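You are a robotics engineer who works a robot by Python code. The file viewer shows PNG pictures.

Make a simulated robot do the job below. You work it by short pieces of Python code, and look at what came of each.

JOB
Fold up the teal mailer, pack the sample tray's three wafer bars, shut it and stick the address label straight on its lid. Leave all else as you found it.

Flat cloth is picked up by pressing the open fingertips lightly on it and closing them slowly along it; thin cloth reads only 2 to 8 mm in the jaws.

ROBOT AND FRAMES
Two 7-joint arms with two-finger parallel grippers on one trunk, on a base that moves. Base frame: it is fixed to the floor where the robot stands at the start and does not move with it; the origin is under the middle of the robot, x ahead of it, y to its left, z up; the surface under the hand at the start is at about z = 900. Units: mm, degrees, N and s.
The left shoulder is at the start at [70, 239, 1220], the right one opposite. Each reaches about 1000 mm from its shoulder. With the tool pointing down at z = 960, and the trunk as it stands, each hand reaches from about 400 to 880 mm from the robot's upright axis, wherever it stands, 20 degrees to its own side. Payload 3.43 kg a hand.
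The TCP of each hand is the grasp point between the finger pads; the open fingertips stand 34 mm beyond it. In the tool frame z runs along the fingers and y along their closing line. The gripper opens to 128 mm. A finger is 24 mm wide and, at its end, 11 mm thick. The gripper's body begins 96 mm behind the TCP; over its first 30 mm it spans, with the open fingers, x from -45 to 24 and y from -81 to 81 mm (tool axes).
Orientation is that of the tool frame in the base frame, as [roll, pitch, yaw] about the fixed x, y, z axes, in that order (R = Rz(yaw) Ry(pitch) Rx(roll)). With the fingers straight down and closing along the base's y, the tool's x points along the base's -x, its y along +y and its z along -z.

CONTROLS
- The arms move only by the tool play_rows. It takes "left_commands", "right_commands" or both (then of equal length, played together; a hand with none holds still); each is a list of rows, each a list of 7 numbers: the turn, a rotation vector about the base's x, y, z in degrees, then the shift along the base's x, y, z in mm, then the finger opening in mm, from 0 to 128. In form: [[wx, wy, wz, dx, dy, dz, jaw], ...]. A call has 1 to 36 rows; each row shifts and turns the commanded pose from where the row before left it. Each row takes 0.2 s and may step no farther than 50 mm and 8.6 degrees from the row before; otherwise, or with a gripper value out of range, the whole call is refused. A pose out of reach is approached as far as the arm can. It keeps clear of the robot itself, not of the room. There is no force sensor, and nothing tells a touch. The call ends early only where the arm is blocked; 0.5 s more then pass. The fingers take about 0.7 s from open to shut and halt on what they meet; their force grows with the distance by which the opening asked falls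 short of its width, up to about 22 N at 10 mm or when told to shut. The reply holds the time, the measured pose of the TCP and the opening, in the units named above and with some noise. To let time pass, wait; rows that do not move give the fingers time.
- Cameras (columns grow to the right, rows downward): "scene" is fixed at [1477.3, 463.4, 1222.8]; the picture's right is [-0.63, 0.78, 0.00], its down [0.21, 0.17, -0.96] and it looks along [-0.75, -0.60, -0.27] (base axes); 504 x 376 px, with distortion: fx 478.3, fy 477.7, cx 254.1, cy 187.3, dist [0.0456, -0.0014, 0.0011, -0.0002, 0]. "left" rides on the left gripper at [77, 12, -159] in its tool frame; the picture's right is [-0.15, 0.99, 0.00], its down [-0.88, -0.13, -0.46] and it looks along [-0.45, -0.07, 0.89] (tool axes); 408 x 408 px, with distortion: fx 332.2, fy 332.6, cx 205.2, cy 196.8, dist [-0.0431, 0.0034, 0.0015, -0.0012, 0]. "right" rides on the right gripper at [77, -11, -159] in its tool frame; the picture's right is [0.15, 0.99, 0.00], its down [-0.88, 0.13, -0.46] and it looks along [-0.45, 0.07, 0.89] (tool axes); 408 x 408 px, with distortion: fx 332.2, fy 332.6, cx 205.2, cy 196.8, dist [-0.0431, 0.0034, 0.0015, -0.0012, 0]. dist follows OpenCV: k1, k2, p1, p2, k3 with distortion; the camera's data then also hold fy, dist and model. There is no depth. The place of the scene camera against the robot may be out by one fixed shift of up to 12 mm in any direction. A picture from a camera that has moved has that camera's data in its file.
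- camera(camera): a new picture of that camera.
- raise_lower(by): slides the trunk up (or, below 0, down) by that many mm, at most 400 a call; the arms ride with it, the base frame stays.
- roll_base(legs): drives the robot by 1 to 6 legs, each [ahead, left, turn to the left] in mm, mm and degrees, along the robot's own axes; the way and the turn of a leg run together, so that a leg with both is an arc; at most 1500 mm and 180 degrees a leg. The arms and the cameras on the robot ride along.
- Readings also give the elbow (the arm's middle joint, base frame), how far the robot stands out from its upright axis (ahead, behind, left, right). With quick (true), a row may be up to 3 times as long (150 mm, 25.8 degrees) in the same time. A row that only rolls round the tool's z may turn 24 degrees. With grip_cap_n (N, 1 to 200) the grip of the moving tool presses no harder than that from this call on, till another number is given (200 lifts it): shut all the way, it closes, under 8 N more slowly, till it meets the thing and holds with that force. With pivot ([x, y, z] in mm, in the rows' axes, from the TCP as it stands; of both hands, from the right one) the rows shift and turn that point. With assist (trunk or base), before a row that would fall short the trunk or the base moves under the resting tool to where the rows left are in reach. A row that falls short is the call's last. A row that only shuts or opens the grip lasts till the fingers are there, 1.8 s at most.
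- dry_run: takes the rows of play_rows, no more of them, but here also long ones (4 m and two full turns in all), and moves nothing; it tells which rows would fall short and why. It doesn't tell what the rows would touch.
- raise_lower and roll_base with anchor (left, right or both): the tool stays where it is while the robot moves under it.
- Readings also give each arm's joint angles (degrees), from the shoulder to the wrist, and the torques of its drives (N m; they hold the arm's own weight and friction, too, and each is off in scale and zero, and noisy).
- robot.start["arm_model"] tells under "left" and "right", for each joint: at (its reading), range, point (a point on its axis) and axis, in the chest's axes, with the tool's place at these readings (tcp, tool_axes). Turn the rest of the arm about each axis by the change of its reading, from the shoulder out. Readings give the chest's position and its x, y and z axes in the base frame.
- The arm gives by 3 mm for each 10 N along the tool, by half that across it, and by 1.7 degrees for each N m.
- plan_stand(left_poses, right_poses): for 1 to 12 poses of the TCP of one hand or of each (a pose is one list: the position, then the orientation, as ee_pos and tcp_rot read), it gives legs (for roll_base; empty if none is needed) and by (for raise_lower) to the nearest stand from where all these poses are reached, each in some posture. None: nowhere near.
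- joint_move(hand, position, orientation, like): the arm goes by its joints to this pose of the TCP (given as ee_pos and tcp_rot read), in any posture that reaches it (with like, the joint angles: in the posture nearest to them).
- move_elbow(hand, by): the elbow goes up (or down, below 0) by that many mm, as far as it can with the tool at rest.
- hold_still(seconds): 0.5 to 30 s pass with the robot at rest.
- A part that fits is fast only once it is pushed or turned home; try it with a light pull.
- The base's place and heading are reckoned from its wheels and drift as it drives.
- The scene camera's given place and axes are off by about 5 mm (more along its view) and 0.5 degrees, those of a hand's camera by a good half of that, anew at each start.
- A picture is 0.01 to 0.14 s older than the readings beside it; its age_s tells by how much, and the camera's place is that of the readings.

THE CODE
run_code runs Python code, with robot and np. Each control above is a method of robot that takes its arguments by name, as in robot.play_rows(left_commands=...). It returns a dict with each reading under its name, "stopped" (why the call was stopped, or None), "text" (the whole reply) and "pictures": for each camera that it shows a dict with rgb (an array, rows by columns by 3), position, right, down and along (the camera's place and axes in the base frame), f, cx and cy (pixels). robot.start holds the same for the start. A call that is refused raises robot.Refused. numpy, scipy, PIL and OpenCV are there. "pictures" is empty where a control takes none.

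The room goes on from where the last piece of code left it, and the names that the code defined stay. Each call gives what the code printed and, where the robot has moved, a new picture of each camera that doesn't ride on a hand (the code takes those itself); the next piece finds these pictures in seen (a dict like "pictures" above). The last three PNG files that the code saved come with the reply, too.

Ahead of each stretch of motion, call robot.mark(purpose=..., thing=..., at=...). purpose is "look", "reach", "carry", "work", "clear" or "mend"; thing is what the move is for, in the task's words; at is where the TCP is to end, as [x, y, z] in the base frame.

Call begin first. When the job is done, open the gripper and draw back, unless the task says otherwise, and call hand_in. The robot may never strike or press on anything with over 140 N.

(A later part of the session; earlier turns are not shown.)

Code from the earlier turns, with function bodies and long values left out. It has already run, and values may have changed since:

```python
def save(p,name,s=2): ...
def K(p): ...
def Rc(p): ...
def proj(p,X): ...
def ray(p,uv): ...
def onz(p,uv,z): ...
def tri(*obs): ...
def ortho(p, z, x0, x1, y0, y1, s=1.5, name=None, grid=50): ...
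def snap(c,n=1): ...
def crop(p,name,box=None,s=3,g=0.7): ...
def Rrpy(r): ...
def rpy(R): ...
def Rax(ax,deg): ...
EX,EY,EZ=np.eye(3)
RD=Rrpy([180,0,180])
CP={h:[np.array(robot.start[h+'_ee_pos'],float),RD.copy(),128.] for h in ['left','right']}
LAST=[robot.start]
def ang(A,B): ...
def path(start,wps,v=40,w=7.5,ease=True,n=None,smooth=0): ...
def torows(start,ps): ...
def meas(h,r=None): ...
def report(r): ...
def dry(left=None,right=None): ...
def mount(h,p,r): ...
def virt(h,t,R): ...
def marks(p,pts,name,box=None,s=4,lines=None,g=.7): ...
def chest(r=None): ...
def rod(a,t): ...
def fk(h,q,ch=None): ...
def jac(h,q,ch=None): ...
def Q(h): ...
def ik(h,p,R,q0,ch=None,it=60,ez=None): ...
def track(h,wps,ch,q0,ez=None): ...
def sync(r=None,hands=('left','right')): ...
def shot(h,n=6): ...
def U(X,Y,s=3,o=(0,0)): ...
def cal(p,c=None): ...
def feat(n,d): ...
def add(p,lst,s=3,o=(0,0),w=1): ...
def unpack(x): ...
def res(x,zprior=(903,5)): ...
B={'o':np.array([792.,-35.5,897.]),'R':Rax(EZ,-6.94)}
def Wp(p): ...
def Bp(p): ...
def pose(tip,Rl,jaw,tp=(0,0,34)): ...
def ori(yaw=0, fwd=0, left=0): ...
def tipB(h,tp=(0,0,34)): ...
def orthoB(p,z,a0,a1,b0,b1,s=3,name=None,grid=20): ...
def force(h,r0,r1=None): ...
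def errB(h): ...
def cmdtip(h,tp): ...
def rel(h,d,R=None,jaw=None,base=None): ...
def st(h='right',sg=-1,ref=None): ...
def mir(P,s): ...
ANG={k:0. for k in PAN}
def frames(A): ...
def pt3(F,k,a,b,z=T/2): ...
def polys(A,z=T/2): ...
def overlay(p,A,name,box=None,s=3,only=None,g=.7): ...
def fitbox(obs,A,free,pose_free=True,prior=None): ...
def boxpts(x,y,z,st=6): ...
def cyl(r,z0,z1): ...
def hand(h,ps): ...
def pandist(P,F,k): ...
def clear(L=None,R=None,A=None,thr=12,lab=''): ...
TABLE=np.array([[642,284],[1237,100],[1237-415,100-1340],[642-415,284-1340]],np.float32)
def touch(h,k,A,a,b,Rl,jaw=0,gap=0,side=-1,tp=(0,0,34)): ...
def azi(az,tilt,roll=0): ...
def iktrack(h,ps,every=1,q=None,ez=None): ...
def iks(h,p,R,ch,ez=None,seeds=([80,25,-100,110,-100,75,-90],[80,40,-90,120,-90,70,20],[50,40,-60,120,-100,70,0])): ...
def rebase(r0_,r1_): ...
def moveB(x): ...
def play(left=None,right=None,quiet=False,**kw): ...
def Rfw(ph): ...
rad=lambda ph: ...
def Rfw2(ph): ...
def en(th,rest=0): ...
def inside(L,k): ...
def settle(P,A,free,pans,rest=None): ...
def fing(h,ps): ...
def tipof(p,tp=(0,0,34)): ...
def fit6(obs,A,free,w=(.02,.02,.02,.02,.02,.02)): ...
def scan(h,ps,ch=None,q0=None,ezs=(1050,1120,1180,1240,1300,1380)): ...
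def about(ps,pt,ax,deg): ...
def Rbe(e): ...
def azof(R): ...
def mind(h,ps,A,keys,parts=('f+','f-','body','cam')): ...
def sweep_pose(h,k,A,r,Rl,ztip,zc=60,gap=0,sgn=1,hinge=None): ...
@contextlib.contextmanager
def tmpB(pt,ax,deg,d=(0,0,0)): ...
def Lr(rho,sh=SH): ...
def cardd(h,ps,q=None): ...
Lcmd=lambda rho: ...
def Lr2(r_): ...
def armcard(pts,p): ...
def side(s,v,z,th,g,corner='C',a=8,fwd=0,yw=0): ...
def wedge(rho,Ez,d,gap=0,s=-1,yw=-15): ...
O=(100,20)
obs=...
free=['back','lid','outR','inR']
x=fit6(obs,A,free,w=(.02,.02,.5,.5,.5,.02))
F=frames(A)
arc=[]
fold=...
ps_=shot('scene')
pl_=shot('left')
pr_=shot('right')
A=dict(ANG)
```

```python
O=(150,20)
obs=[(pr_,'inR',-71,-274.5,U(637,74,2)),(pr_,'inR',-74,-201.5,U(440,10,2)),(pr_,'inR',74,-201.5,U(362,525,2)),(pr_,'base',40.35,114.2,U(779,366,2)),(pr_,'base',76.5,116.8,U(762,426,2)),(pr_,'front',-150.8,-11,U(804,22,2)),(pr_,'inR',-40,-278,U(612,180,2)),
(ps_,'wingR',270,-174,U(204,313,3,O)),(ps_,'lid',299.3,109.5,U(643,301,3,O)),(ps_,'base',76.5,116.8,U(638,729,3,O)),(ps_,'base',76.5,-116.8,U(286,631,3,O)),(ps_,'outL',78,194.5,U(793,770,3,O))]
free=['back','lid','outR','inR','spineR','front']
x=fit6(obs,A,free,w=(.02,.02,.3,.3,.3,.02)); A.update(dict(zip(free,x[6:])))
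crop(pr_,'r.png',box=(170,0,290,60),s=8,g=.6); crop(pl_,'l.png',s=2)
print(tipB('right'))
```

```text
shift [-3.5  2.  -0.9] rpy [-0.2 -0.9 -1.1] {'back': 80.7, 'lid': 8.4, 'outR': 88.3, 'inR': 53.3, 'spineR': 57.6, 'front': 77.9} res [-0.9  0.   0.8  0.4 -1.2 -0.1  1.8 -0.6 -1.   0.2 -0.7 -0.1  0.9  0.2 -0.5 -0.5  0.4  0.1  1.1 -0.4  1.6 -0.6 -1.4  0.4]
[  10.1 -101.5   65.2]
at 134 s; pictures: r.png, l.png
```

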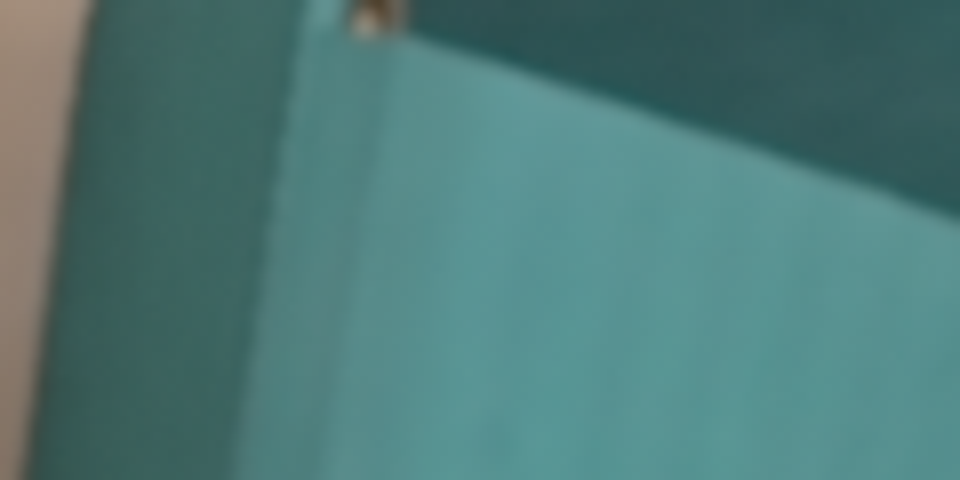

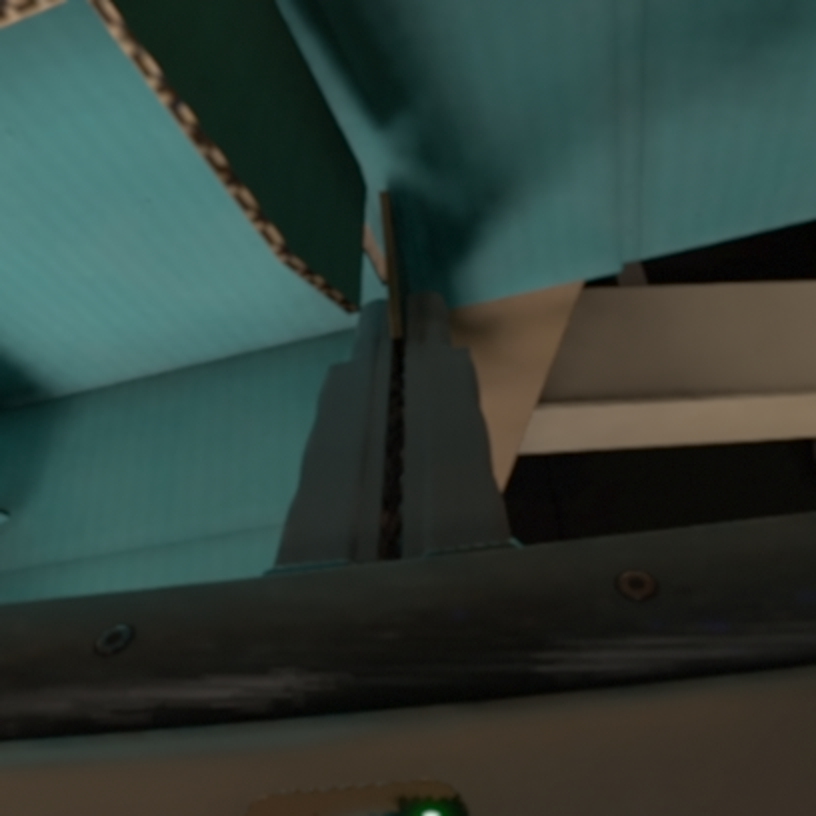

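```python
moveB([x[0],x[1],x[5]]); ANG.update(front=78,back=85.9,lid=2.4)
fold=[side(-1,39.5,58,10,41,'D',10),side(-1,36.5,51,6,37.8,'D',10),side(-1,32.5,44,2.5,33.7,'D',10),side(-1,27.5,38,0,28.7,'D',10),side(-1,22.5,33,0,23.7,'D',10),side(-1,17.5,30,0,18.7,'D',10)]
for p in fold: print(np.round(tipof(p,(0,-p[2]/2,34))+[0,120.3,0]),end=' '); clear(CP['left'],p,dict(ANG,outR=90,spineR=90,inR=90),1)
r=play(None,fold)
ps_=shot('scene'); pl_=shot('left'); pr_=shot('right')
A=dict(ANG);A.update(outR=90,spineR=83,inR=83,fearR=90,bearR=90,front=82)
overlay(pr_,A,'r.png',s=2); crop(pr_,'r2.png',s=2); overlay(ps_,A,'s.png',box=(150,20,454,290),s=3)
```

```text
B [754.9  41.2 900. ] 0.47
[10. -1. 51.]  l.f+-bearL:0 r.f--bearR:0 r.f--outR:0 hands:97
[10. -1. 47.]  l.f+-bearL:0 r.f--bearR:0 r.f--outR:0 hands:88
[10. -1. 43.]  l.f+-bearL:0 r.f--bearR:0 r.f--outR:0 hands:80
[10. -1. 38.]  l.f+-bearL:0 r.f--bearR:0 r.f--outR:0 hands:75
[10. -1. 33.]  l.f+-bearL:0 r.f--bearR:0 r.f--outR:0 hands:77
[10. -1. 30.]  l.f+-bearL:0 r.f--bearR:0 r.f--outR:0 hands:79
left pos [777.7 165.9 964.3] err [0.4 1.6 0.4] rot err [-0.4 -0.7  0.3] gap 1.9 q [  92   27 -125  119 -142   67  -69] elbow [ 690  471 1339]
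right pos [767.7 -64.4 990.3] err [ 1.9  6.5 26.3] rot err [ 1.7 -0.5  0.2] gap 36.5 q [  97   25 -119   96  -86   62 -119] elbow [ 594 -322 1377]
clock 135.7 stopped None chest [176.8, 125.9, 1342.7]
at 140 s; pictures: scene, r.png, r2.png, s.png
```

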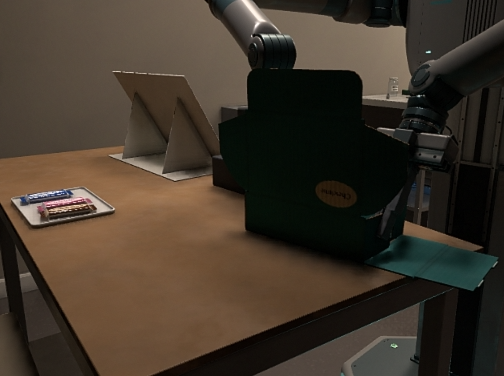

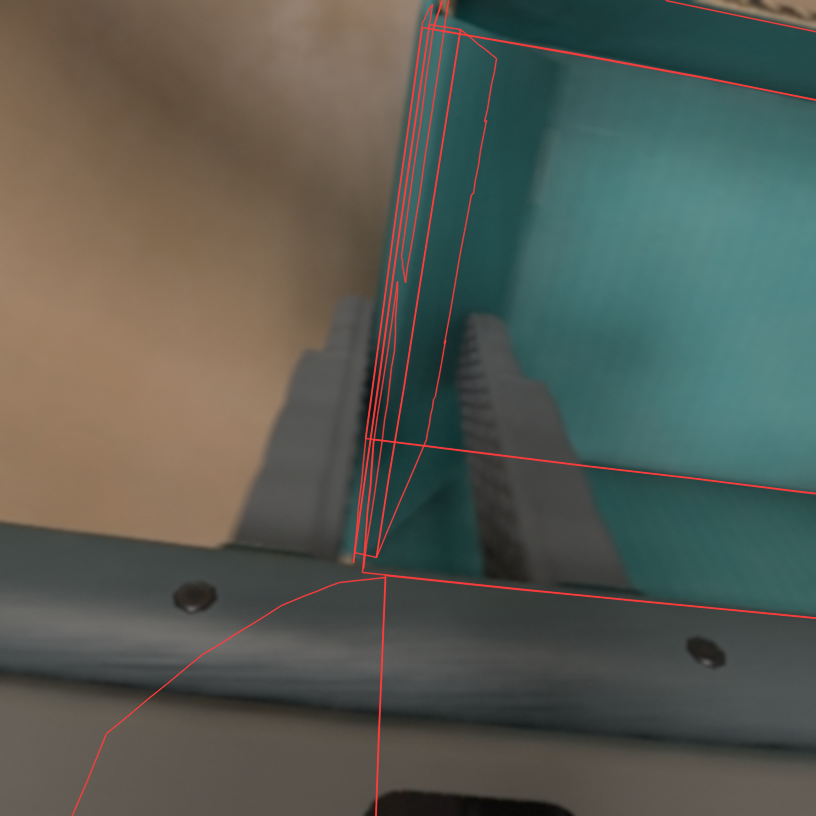

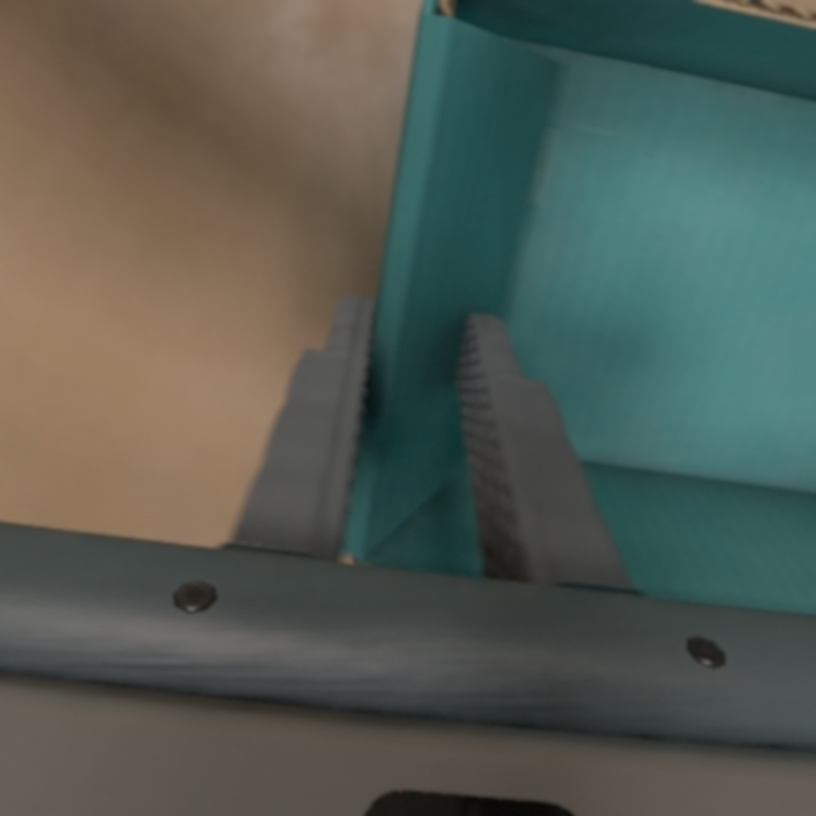

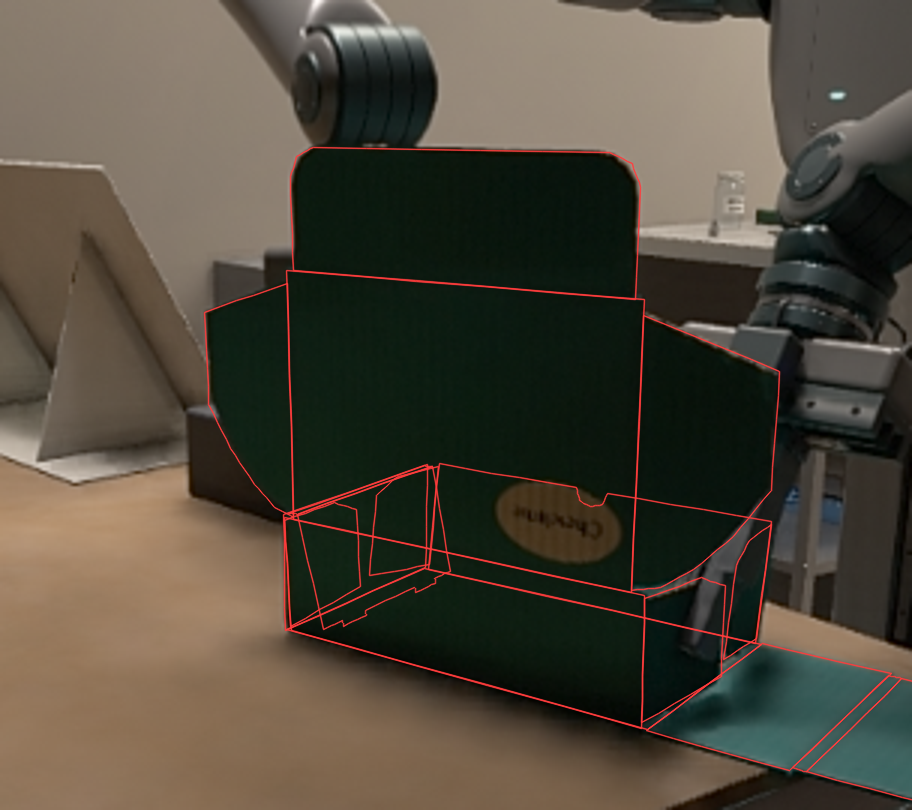

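```python
r_j=LAST[0]; prj=pr_; plj=pl_
print(r_j['right_joint torques'])
pm,Rm=meas('right')
tgt=[pm+[0,0,-1],CP['right'][1],38.]
robot.mark(purpose='mend',thing='right inner wall of the mailer',at=tgt[0].tolist())
r=play(None,[[ (CP['right'][0]+tgt[0])/2,tgt[1],30.],tgt,tgt])
print(r['right_joint torques'],tipB('right'))
ps_=shot('scene'); pl_=shot('left'); pr_=shot('right')
crop(pr_,'r.png',box=(160,0,340,300),s=4,g=.55); crop(prj,'r2.png',box=(160,0,340,300),s=4,g=.55); crop(pl_,'l.png',s=2)
```

```text
[-2.81, -2.49, -9.3, 0.38, -0.44, 0.66, 0.01]
left pos [778.2 165.1 965.3] err [0.9 0.8 1.4] rot err [-0.4 -0.2  0.4] gap 2.0 q [  93   27 -125  120 -142   68  -68] elbow [ 691  470 1342]
right pos [765.6 -65.  988. ] err [-2.1 -0.6 -1.3] rot err [ 0.1 -0.1 -0.1] gap 38.8 q [  97   24 -119   97  -87   63 -117] elbow [ 594 -319 1375]
clock 140.7 stopped None chest [183.0, 125.1, 1343.2]
[20.11, -2.15, 8.85, -1.33, 0.14, -0.02, 0.08] [   9.9 -106.2   54. ]
at 141 s; pictures: scene, r.png, r2.png, l.png
```

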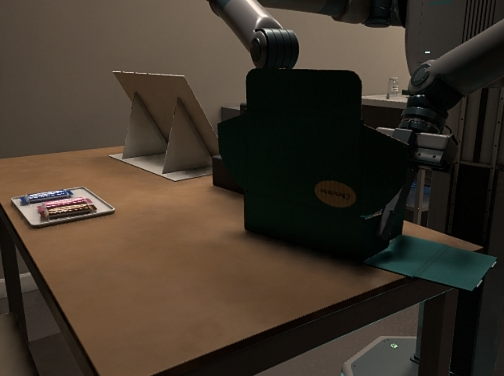

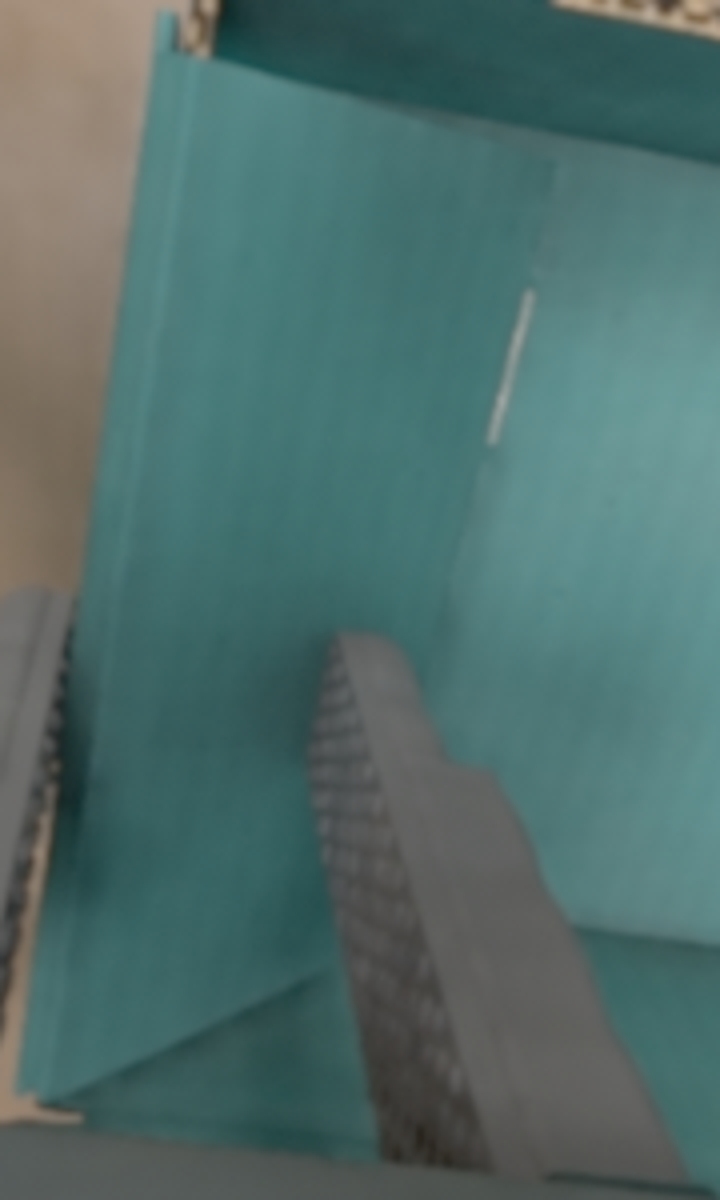

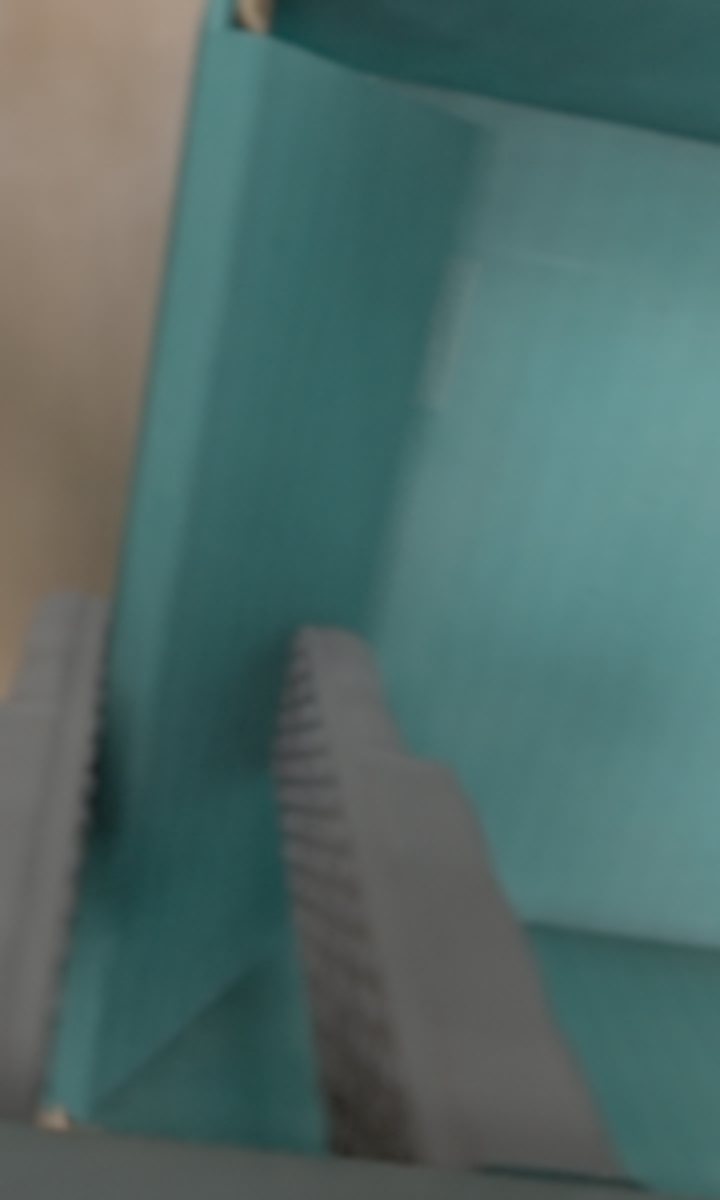

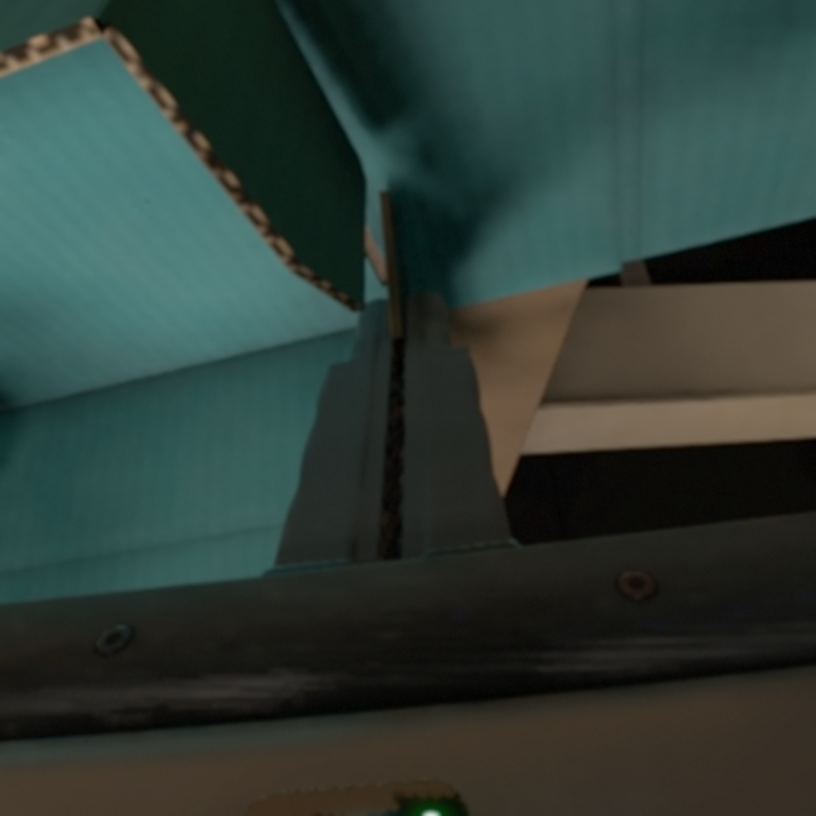

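```python
print(force('right',r,r_j) if 1 else '')
O3=(160,0)
obs=[(pr_,'inR',-71,-274.5,U(555,165,4,O3)),(pr_,'inR',-74,-201.5,U(205,58,4,O3)),(pr_,'inR',74,-201.5,U(62,1098,4,O3)),(pr_,'outR',-78,-194.5,U(167,12,4,O3)),(pr_,'outR',78,-194.5,U(22,1095,4,O3)),(pr_,'inR',-40,-278,U(511,367,4,O3)),(pl_,'front',-150.8,116.8,U(100,24,2)),(pl_,'outL',78,194.5,U(622,262,2)),
(ps_,'wingR',270,-174,np.array([218,124.]))]
A=dict(ANG,outR=88,spineR=65,inR=68)
free=['outR','inR','spineR','front']
x=fit6(obs[:-1],A,free,w=(.05,.05,.5,.5,.5,.05)); A.update(dict(zip(free,x[6:])))
overlay(pr_,A,'r.png',s=2); overlay(ps_,A,'s.png',box=(200,130,330,250),s=7,g=.5); crop(ps_,'s2.png',box=(200,130,330,250),s=7,g=.45)
```

```text
[  0.1  -2.8 -45.1]
shift [-0.4  0.2  0.1] rpy [ 0.1  0.  -0.3] {'outR': 87.8, 'inR': 81.0, 'spineR': 54.0, 'front': 83.3} res [-0.6 -1.2  0.6  0.1 -0.7 -0.1 -0.7  0.3  0.9  0.   0.6  0.7  0.1 -0.1 -0.2  0.3]
at 141 s; pictures: r.png, s.png, s2.png
```

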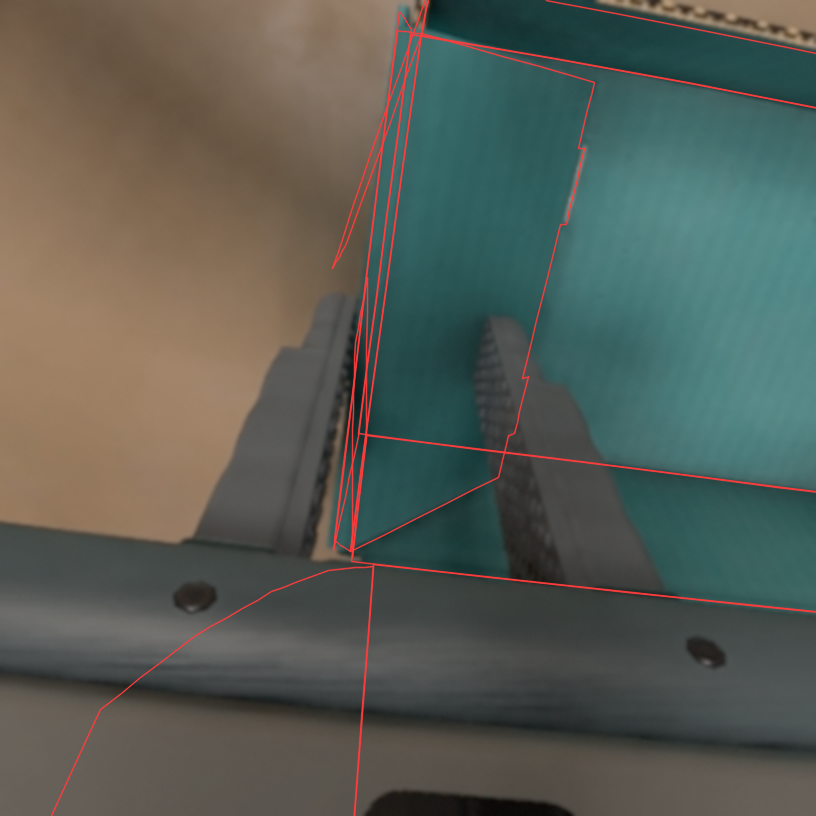

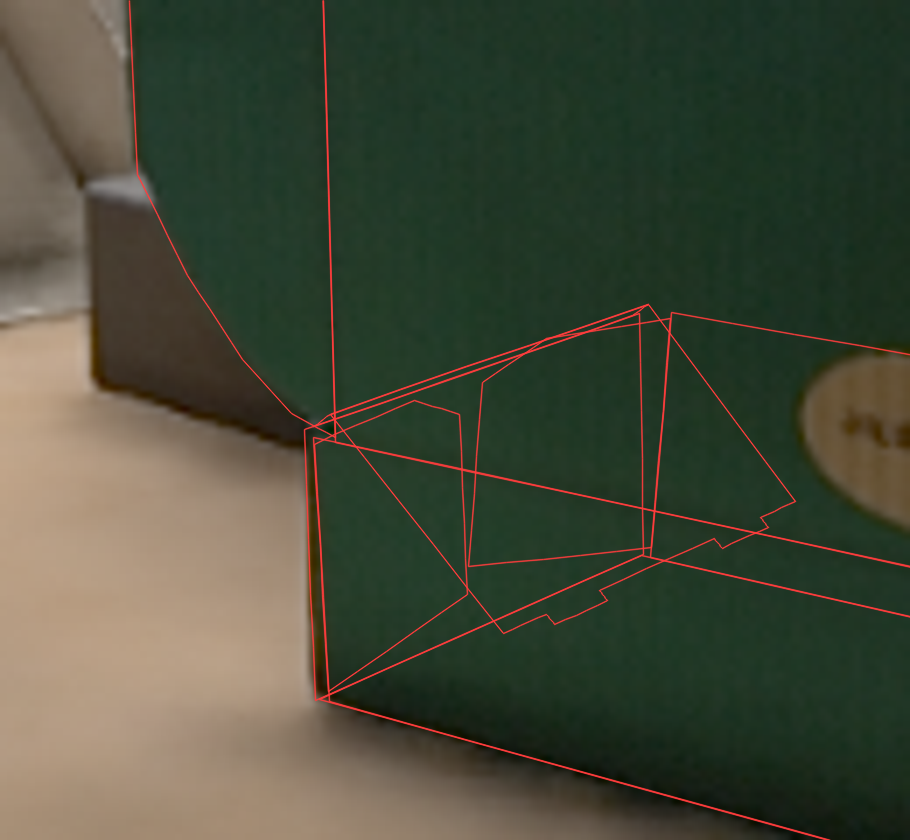

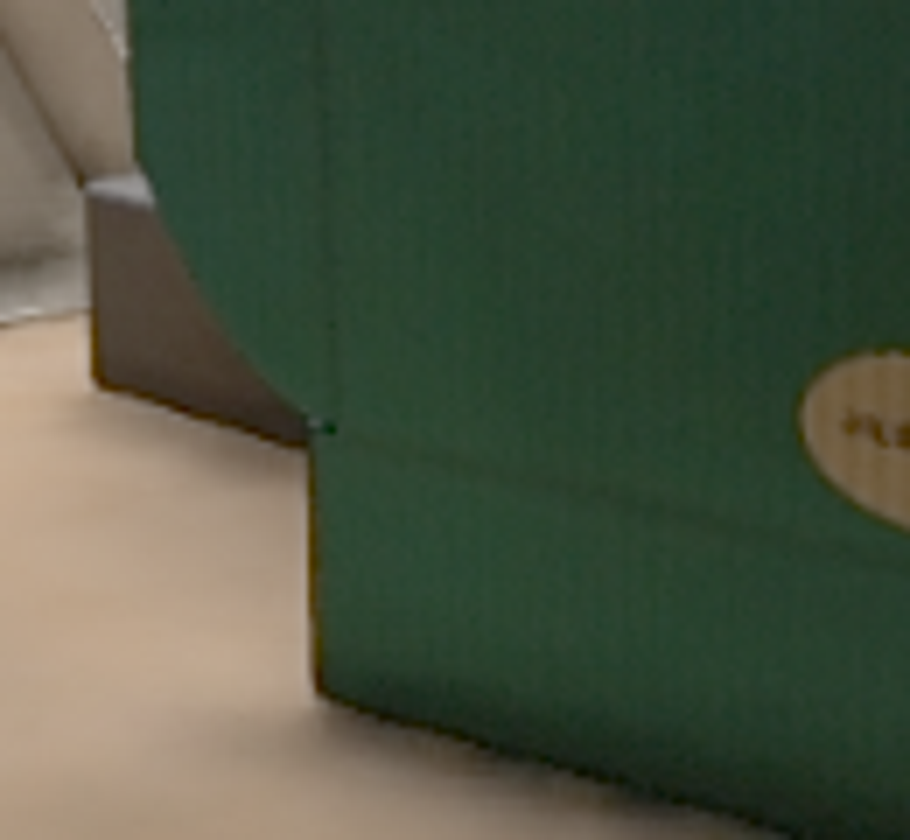

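```python
moveB([x[0],x[1],x[5]]); ANG.update(front=83)
r_free=LAST[0]
robot.mark(purpose='work',thing='right inner wall of the mailer',at=side(-1,8,30,0,9,'D',10)[0].tolist())
pics=[]
for v,z in[(33,49),(28,43),(23,37)]:
    p=side(-1,v,z,0,v+1.4,'D',10); r=play(None,[p],quiet=True); e=errB('right')
    print(v,z,'err',e,'gap',r['right_finger_gap'],p[2],'F',force('right',r_free,r),r['clock'])
    pics.append(shot('right',2))
    if e[2]>4 or r['right_finger_gap']>p[2]+3: break
for i,p in enumerate(pics): crop(p,f'r{i}.png',box=(160,0,340,300),s=3,g=.55)
```

```text
B [754.5  41.4 900. ] 0.17
33 49 err [-0.3 -1.3  1.6] gap 36.5 34.4 F [-2.1  2.8 -4.2] 141.6
28 43 err [ 0.1 -0.5  2.6] gap 31.1 29.4 F [-0.8  1.6 -7.7] 142.5
23 37 err [-2.   1.3  2.9] gap 27.5 24.4 F [ -0.6   2.  -10. ] 143.6
at 144 s; pictures: scene, r0.png, r1.png, r2.png
```

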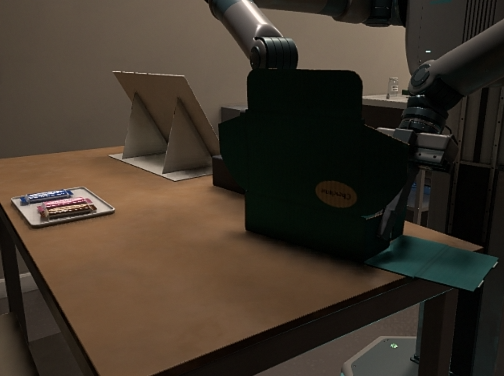

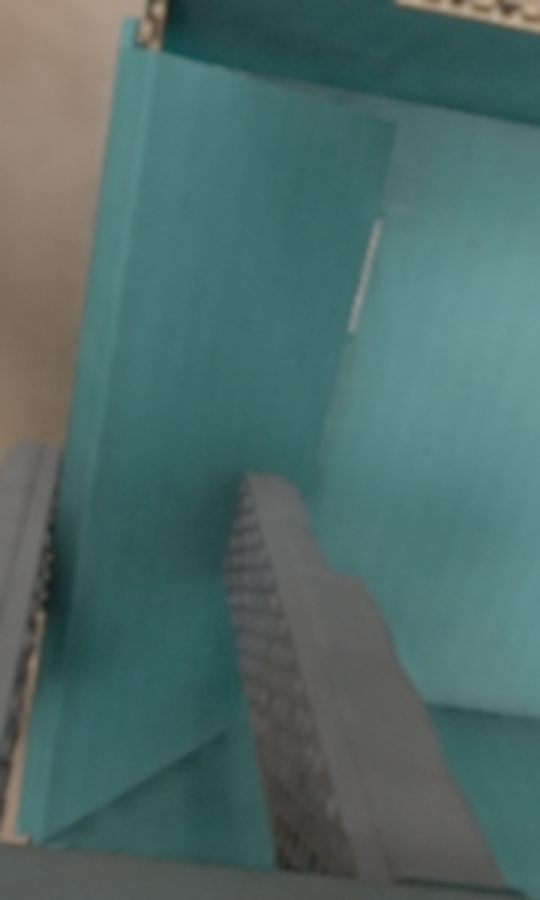

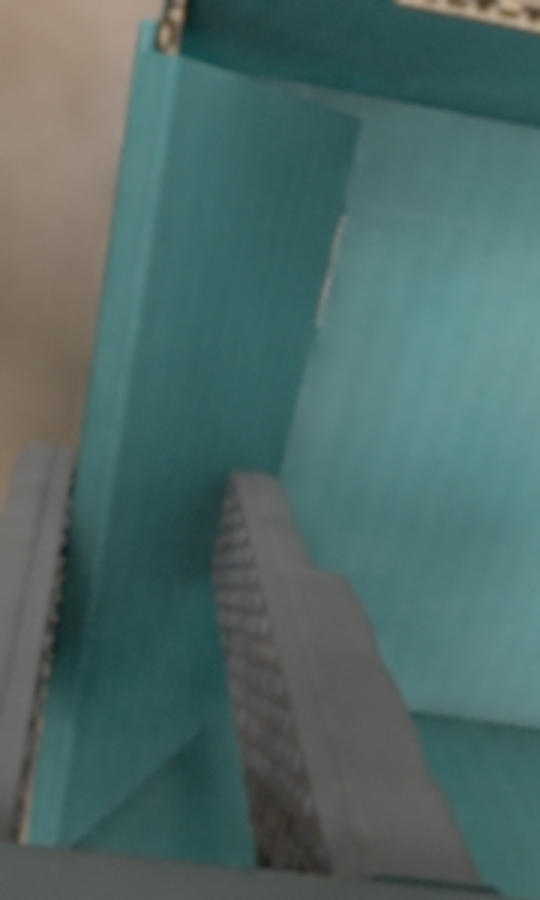

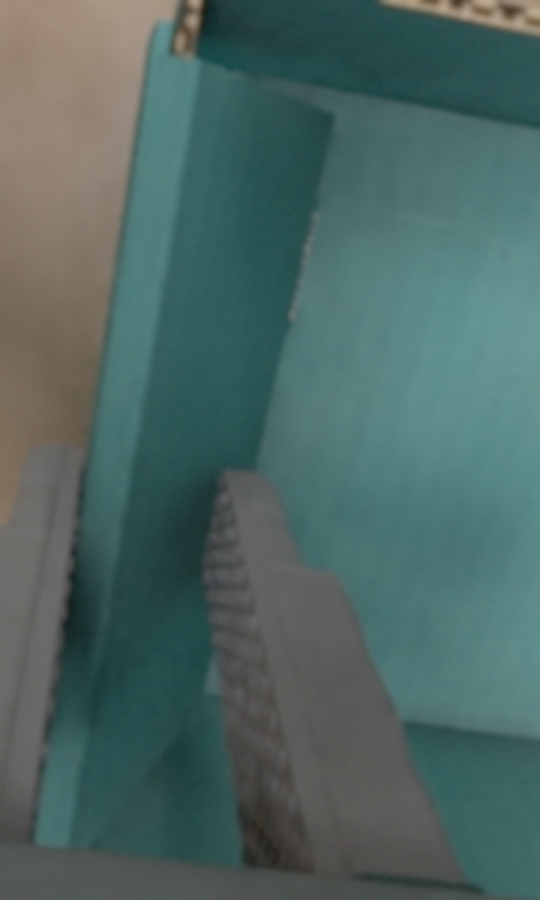

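```python
pics=[]
for v,z,g in[(19,35,18),(14,34,12),(8.2,34,0)]:
    p=side(-1,(v-1.2)/2,z,0,g,'M',10); r=play(None,[p,p],quiet=True); e=errB('right')
    print(v,z,'err',e,'gap',r['right_finger_gap'],p[2],'F',force('right',r_free,r),r['clock'])
    pics.append(shot('right',3))
    if e[2]>6: break
for i,p in enumerate(pics): crop(p,f'r{i}.png',box=(160,0,340,300),s=3,g=.55)
```

```text
19 35 err [-0.2  0.9  3.6] gap 23.6 18.0 F [-2.1  2.9 -8.6] 144.2
14 34 err [-0.7  2.4  4.4] gap 20.6 12.0 F [-1.9  2.7 -8.3] 144.8
8.2 34 err [-1.4  0.7  1.6] gap 8.7 0.0 F [-0.2  4.6 -6.5] 146.4
at 147 s; pictures: scene, r0.png, r1.png, r2.png
```

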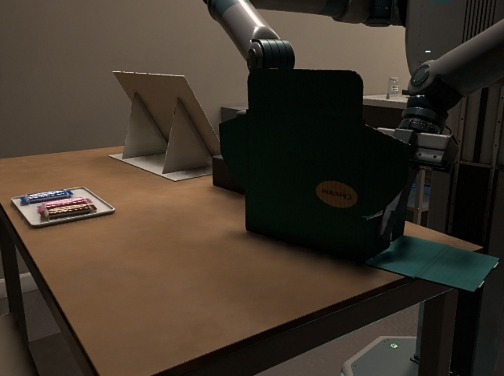

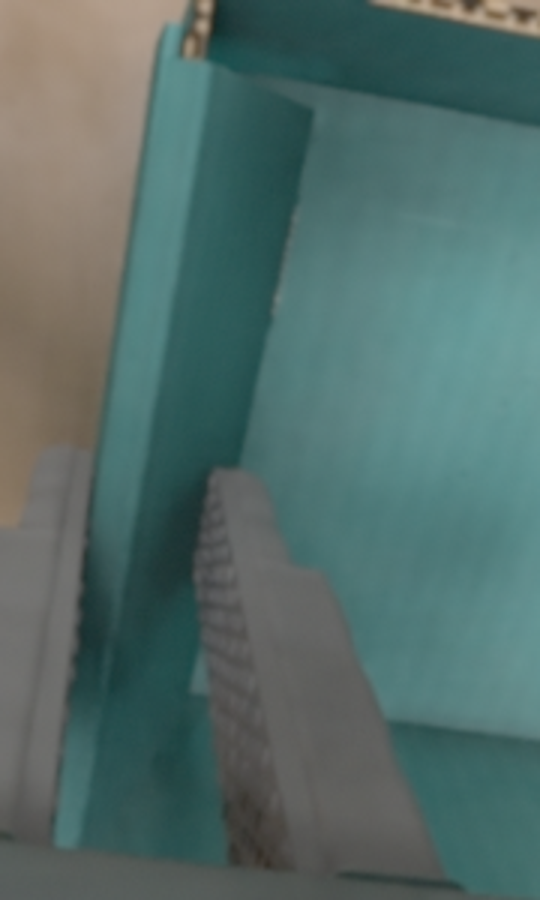

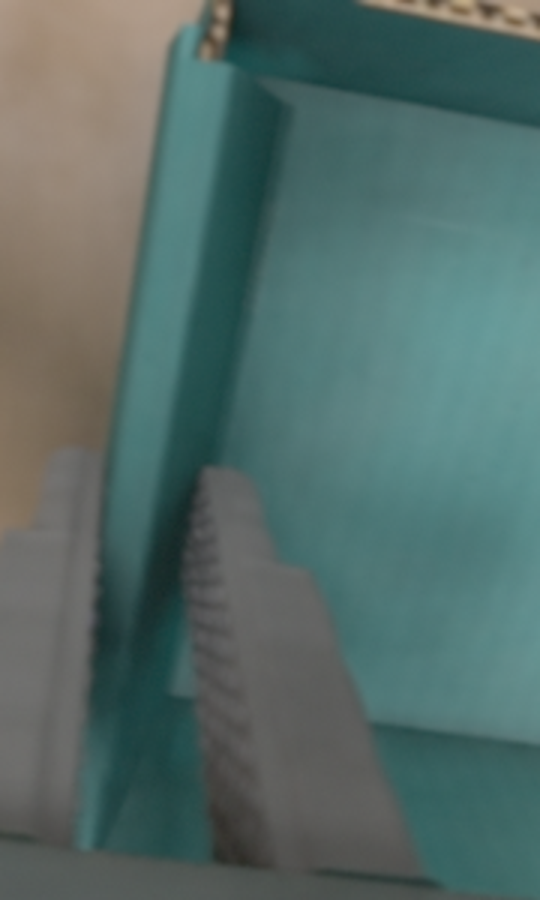

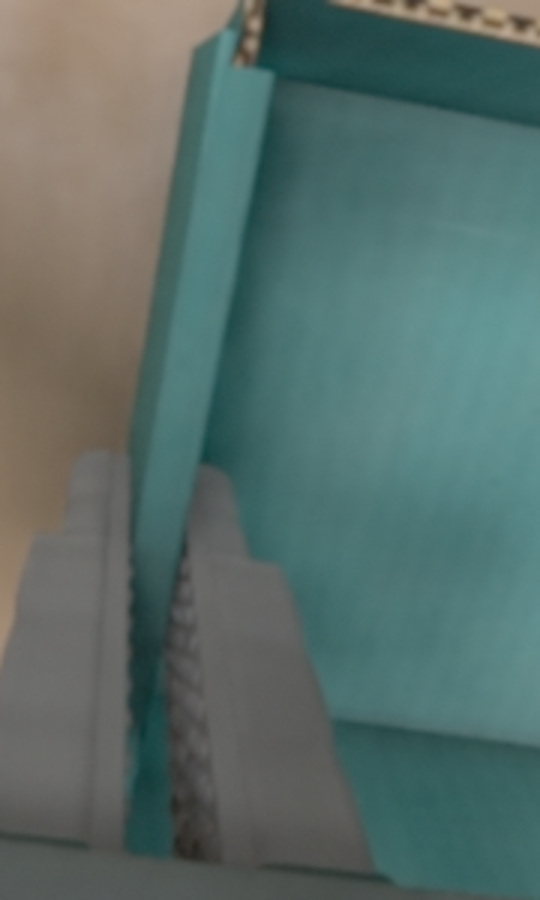

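```python
print(r['text'][:1500])
ps_=shot('scene'); pl_=shot('left'); pr_=shot('right')
A=dict(ANG);A.update(outR=90,spineR=90,inR=90,fearR=90,bearR=90,front=84)
overlay(pr_,A,'r.png',s=2); overlay(pl_,A,'l.png',s=2); overlay(ps_,A,'s.png',box=(200,40,504,310),s=3)
print(np.round([Bp([*t,900]) for t in TABLE]),tipB('right'),tipB('left'))
```

```text
clock: 146.4
left_ee_pos: [779.8, 166.0, 964.5]
left_tcp_rot: [179.7, 32.5, 171.5]
left_finger_gap: 2.0
left_joint angles: [92.4, 26.6, -125.1, 120.0, -141.9, 68.2, -68.1]
left_joint torques: [18.08, -5.79, 6.68, 2.46, -0.42, -0.79, -0.79]
left_elbow: [693.7, 472.2, 1340.7]
right_ee_pos: [763.4, -74.7, 969.6]
right_tcp_rot: [-179.8, 0.1, -180.0]
right_finger_gap: 8.7
right_joint angles: [95.9, 24.3, -120.8, 96.6, -87.9, 61.3, -117.0]
right_joint torques: [16.59, -4.54, 8.08, 0.9, 0.19, -1.06, 0.03]
right_elbow: [595.3, -321.3, 1370.3]
right joints allow a turn about the tool's z of: [290.0, -50.0]
trunk travel left (down, up): [-823.0, 117.0]
robot x, y, heading: [174.1, 128.5, -7.1]
stands out: [658.0, 299.0, 488.0, 473.0]
chest position: [183.3, 124.6, 1343.9]
chest axes: [[0.9918, -0.1279, -0.0033], [0.1279, 0.9918, 0.0002], [0.0033, -0.0006, 1.0]]
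[[ -112.   243.     0.]
 [  483.    57.     0.]
 [   64. -1282.     0.]
 [ -531. -1096.     0.]] [   8.6 -116.2   35.6] [ 43.8 122.   35.8]
at 147 s; pictures: r.png, l.png, s.png
```

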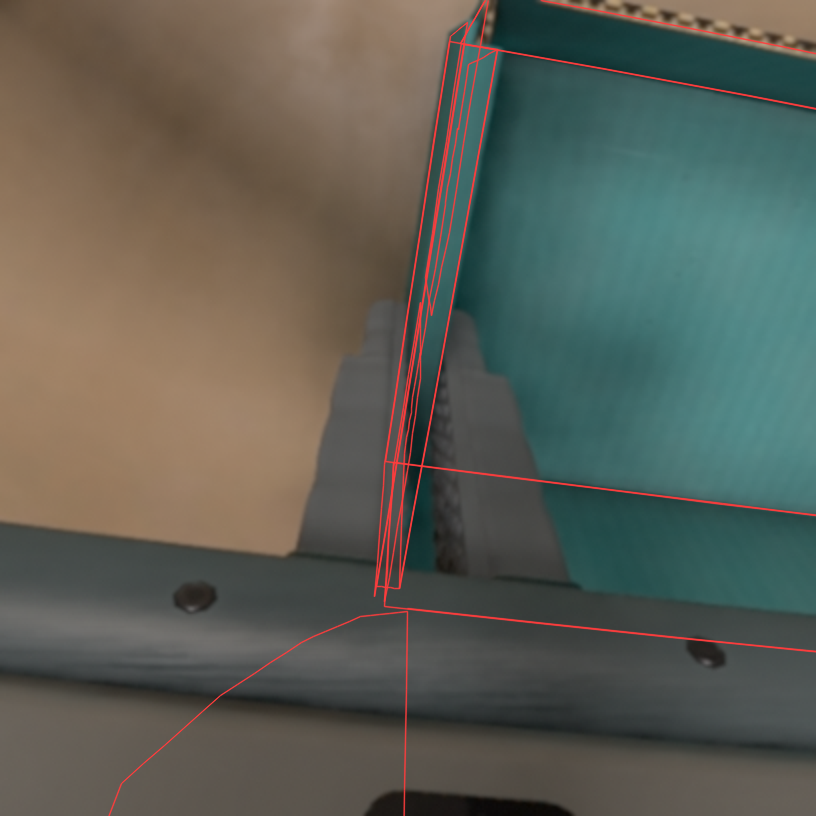

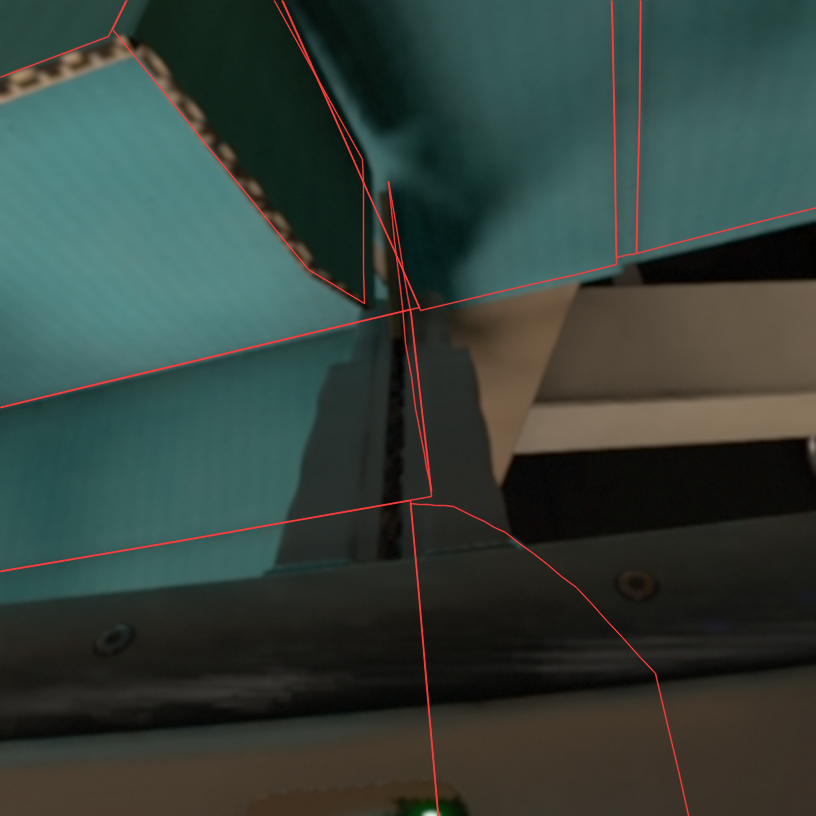

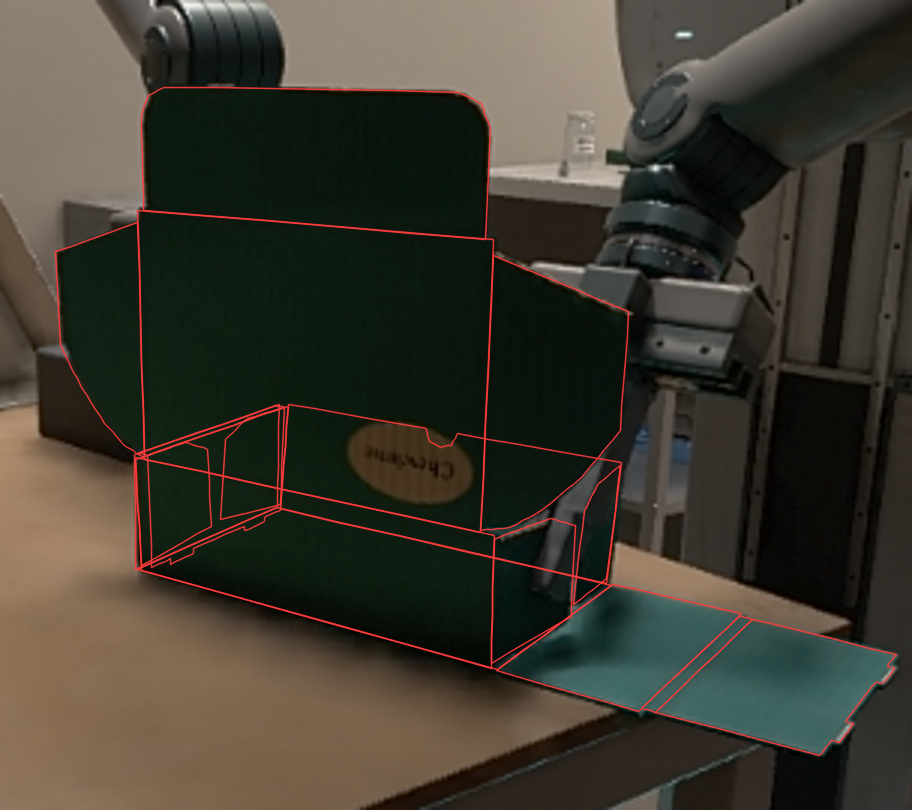

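```python
ANG.update(outR=90,spineR=90,inR=90,fearR=90,bearR=90,front=85,fearL=82,bearL=79)
th=30; sn,cs=np.sin(np.radians(th)),np.cos(np.radians(th))
cl=CP['left']; zt=cl[1][:,2]
def wedgeL(Ez,d,gap=0,yw=0):
    Eu=np.sqrt(153.9**2-Ez**2); return side(1,-(Eu-d*sn+gap*cs),Ez-d*cs-gap*sn,th,0,a=4,yw=yw)
w0=wedgeL(0,29,7)
op=[cl[0],cl[1],14.]
wp=[[cl[0]-zt*55,cl[1],14.],pose((-5,180,100),Rax(EX,-12)@Rax(EY,-20)@RD,8),pose((2,275,70),Rax(EX,-26)@Rax(EY,-5)@RD,0),[w0[0]-w0[1][:,2]*50+B['R']@np.array([0,4,0]),w0[1],0]]
pl1=[op,op]+path(op,wp,v=40,smooth=1)
for p in pl1+[w0]: print(np.round(tipof(p)),round(p[2]),end=' '); clear(p,CP['right'],ANG,14)
iktrack('left',pl1+[w0],3)
dry(pl1+[w0])
```

```text
[ 41. 120.  35.] 14  l.f+-bearL:0 l.f--bearL:10 r.f+-fearR:5 r.f+-bearR:0 r.f+-outR:2 r.f+-spineR:0 r.f+-inR:0 r.f--fearR:5 r.f--bearR:0 r.f--outR:0 r.f--spineR:0 r.f--inR:2 hands:84
[ 41. 120.  35.] 14  l.f+-bearL:0 l.f--bearL:10 r.f+-fearR:5 r.f+-bearR:0 r.f+-outR:2 r.f+-spineR:0 r.f+-inR:0 r.f--fearR:5 r.f--bearR:0 r.f--outR:0 r.f--spineR:0 r.f--inR:2 hands:84
[ 29. 122.  55.] 14  l.f+-bearL:1 l.f--bearL:10 r.f+-fearR:5 r.f+-bearR:0 r.f+-outR:2 r.f+-spineR:0 r.f+-inR:0 r.f--fearR:5 r.f--bearR:0 r.f--outR:0 r.f--spineR:0 r.f--inR:2 hands:87
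[ 16. 130.  76.] 14  l.f+-bearL:9 l.f--bearL:9 r.f+-fearR:5 r.f+-bearR:0 r.f+-outR:2 r.f+-spineR:0 r.f+-inR:0 r.f--fearR:5 r.f--bearR:0 r.f--outR:0 r.f--spineR:0 r.f--inR:2 hands:98
[  6. 146.  88.] 12  r.f+-fearR:5 r.f+-bearR:0 r.f+-outR:2 r.f+-spineR:0 r.f+-inR:0 r.f--fearR:5 r.f--bearR:0 r.f--outR:0 r.f--spineR:0 r.f--inR:2 hands:119
[  0. 167.  94.] 10  r.f+-fearR:5 r.f+-bearR:0 r.f+-outR:2 r.f+-spineR:0 r.f+-inR:0 r.f--fearR:5 r.f--bearR:0 r.f--outR:0 r.f--spineR:0 r.f--inR:2 hands:146
[ -3. 192.  94.] 7  r.f+-fearR:5 r.f+-bearR:0 r.f+-outR:2 r.f+-spineR:0 r.f+-inR:0 r.f--fearR:5 r.f--bearR:0 r.f--outR:0 r.f--spineR:0 r.f--inR:2 hands:180
[ -2. 222.  86.] 4  r.f+-fearR:5 r.f+-bearR:0 r.f+-outR:2 r.f+-spineR:0 r.f+-inR:0 r.f--fearR:5 r.f--bearR:0 r.f--outR:0 r.f--spineR:0 r.f--inR:2 hands:222
[  0. 253.  74.] 2  r.f+-fearR:5 r.f+-bearR:0 r.f+-outR:2 r.f+-spineR:0 r.f+-inR:0 r.f--fearR:5 r.f--bearR:0 r.f--outR:0 r.f--spineR:0 r.f--inR:2 hands:264
[  2. 278.  54.] 0  r.f+-fearR:5 r.f+-bearR:0 r.f+-outR:2 r.f+-spineR:0 r.f+-inR:0 r.f--fearR:5 r.f--bearR:0 r.f--outR:0 r.f--spineR:0 r.f--inR:2 hands:299
[  3. 294.  30.] 0  r.f+-fearR:5 r.f+-bearR:0 r.f+-outR:2 r.f+-spineR:0 r.f+-inR:0 r.f--fearR:5 r.f--bearR:0 r.f--outR:0 r.f--spineR:0 r.f--inR:2 hands:322
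[  4. 304.   9.] 0  r.f+-fearR:5 r.f+-bearR:0 r.f+-outR:2 r.f+-spineR:0 r.f+-inR:0 r.f--fearR:5 r.f--bearR:0 r.f--outR:0 r.f--spineR:0 r.f--inR:2 hands:335
[  4. 275. -34.] 0  l.f--inL:7 r.f+-fearR:5 r.f+-bearR:0 r.f+-outR:2 r.f+-spineR:0 r.f+-inR:0 r.f--fearR:5 r.f--bearR:0 r.f--outR:0 r.f--spineR:0 r.f--inR:2 hands:309
l 0 e0 [  92   27 -124  119 -141   68  -70] [ 693  471 1339]
l 3 e0 [  94   29 -121  127 -138   73  -70] [ 687  490 1357]
l 6 e0 [  97   47 -117  128 -122   58  -79] [ 627  606 1365]
l 9 e0 [  93   61 -119  112  -84   41 -129] [ 554  685 1342]
l 12 e0 [  80   57 -116  100  -74   36 -145] [ 572  664 1287]
every row is in reach
at 147 s; pictures: scene
```

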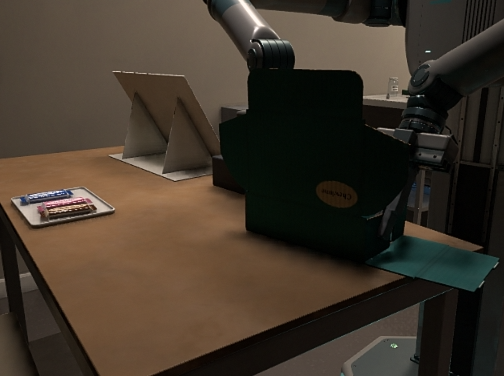

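```python
c0_=rel('left',(1,2,0),jaw=18)
wp=[[c0_[0]-zt*58,cl[1],18.],pose((-5,180,102),Rax(EX,-12)@Rax(EY,-20)@RD,10),pose((2,275,70),Rax(EX,-26)@Rax(EY,-5)@RD,0),[w0[0]-w0[1][:,2]*50+B['R']@np.array([0,4,0]),w0[1],0]]
pl1=[c0_,c0_]+path(c0_,wp,v=40,smooth=1)
js=[18]*5+[14,10,5,0,0,0,0,0,0]
pl1=[[p[0],p[1],float(j)] for p,j in zip(pl1,js)]
robot.mark(purpose='reach',thing='left side wall of the mailer',at=w0[0].tolist())
r=play(pl1)
ps_=shot('scene'); pl_=shot('left'); pr_=shot('right')
overlay(pr_,ANG,'r.png',s=2); overlay(pl_,ANG,'l.png',s=2); overlay(ps_,ANG,'s.png',box=(200,40,504,310),s=3)
```

```text
left pos [759.  361.2 937.8] err [ 1.5 -1.5 -0.8] rot err [ 0.2 -0.4  0. ] gap 0.0 q [  88   62 -119  104  -71   39 -147] elbow [ 550  688 1316]
right pos [763.9 -72.6 969.8] err [-0.9  2.8  1.8] rot err [-0.1 -0.4  0.2] gap 8.1 q [  96   24 -121   97  -88   61 -117] elbow [ 593 -325 1369]
clock 150.6 stopped None chest [181.6, 126.6, 1339.8]
at 151 s; pictures: scene, r.png, l.png, s.png
```

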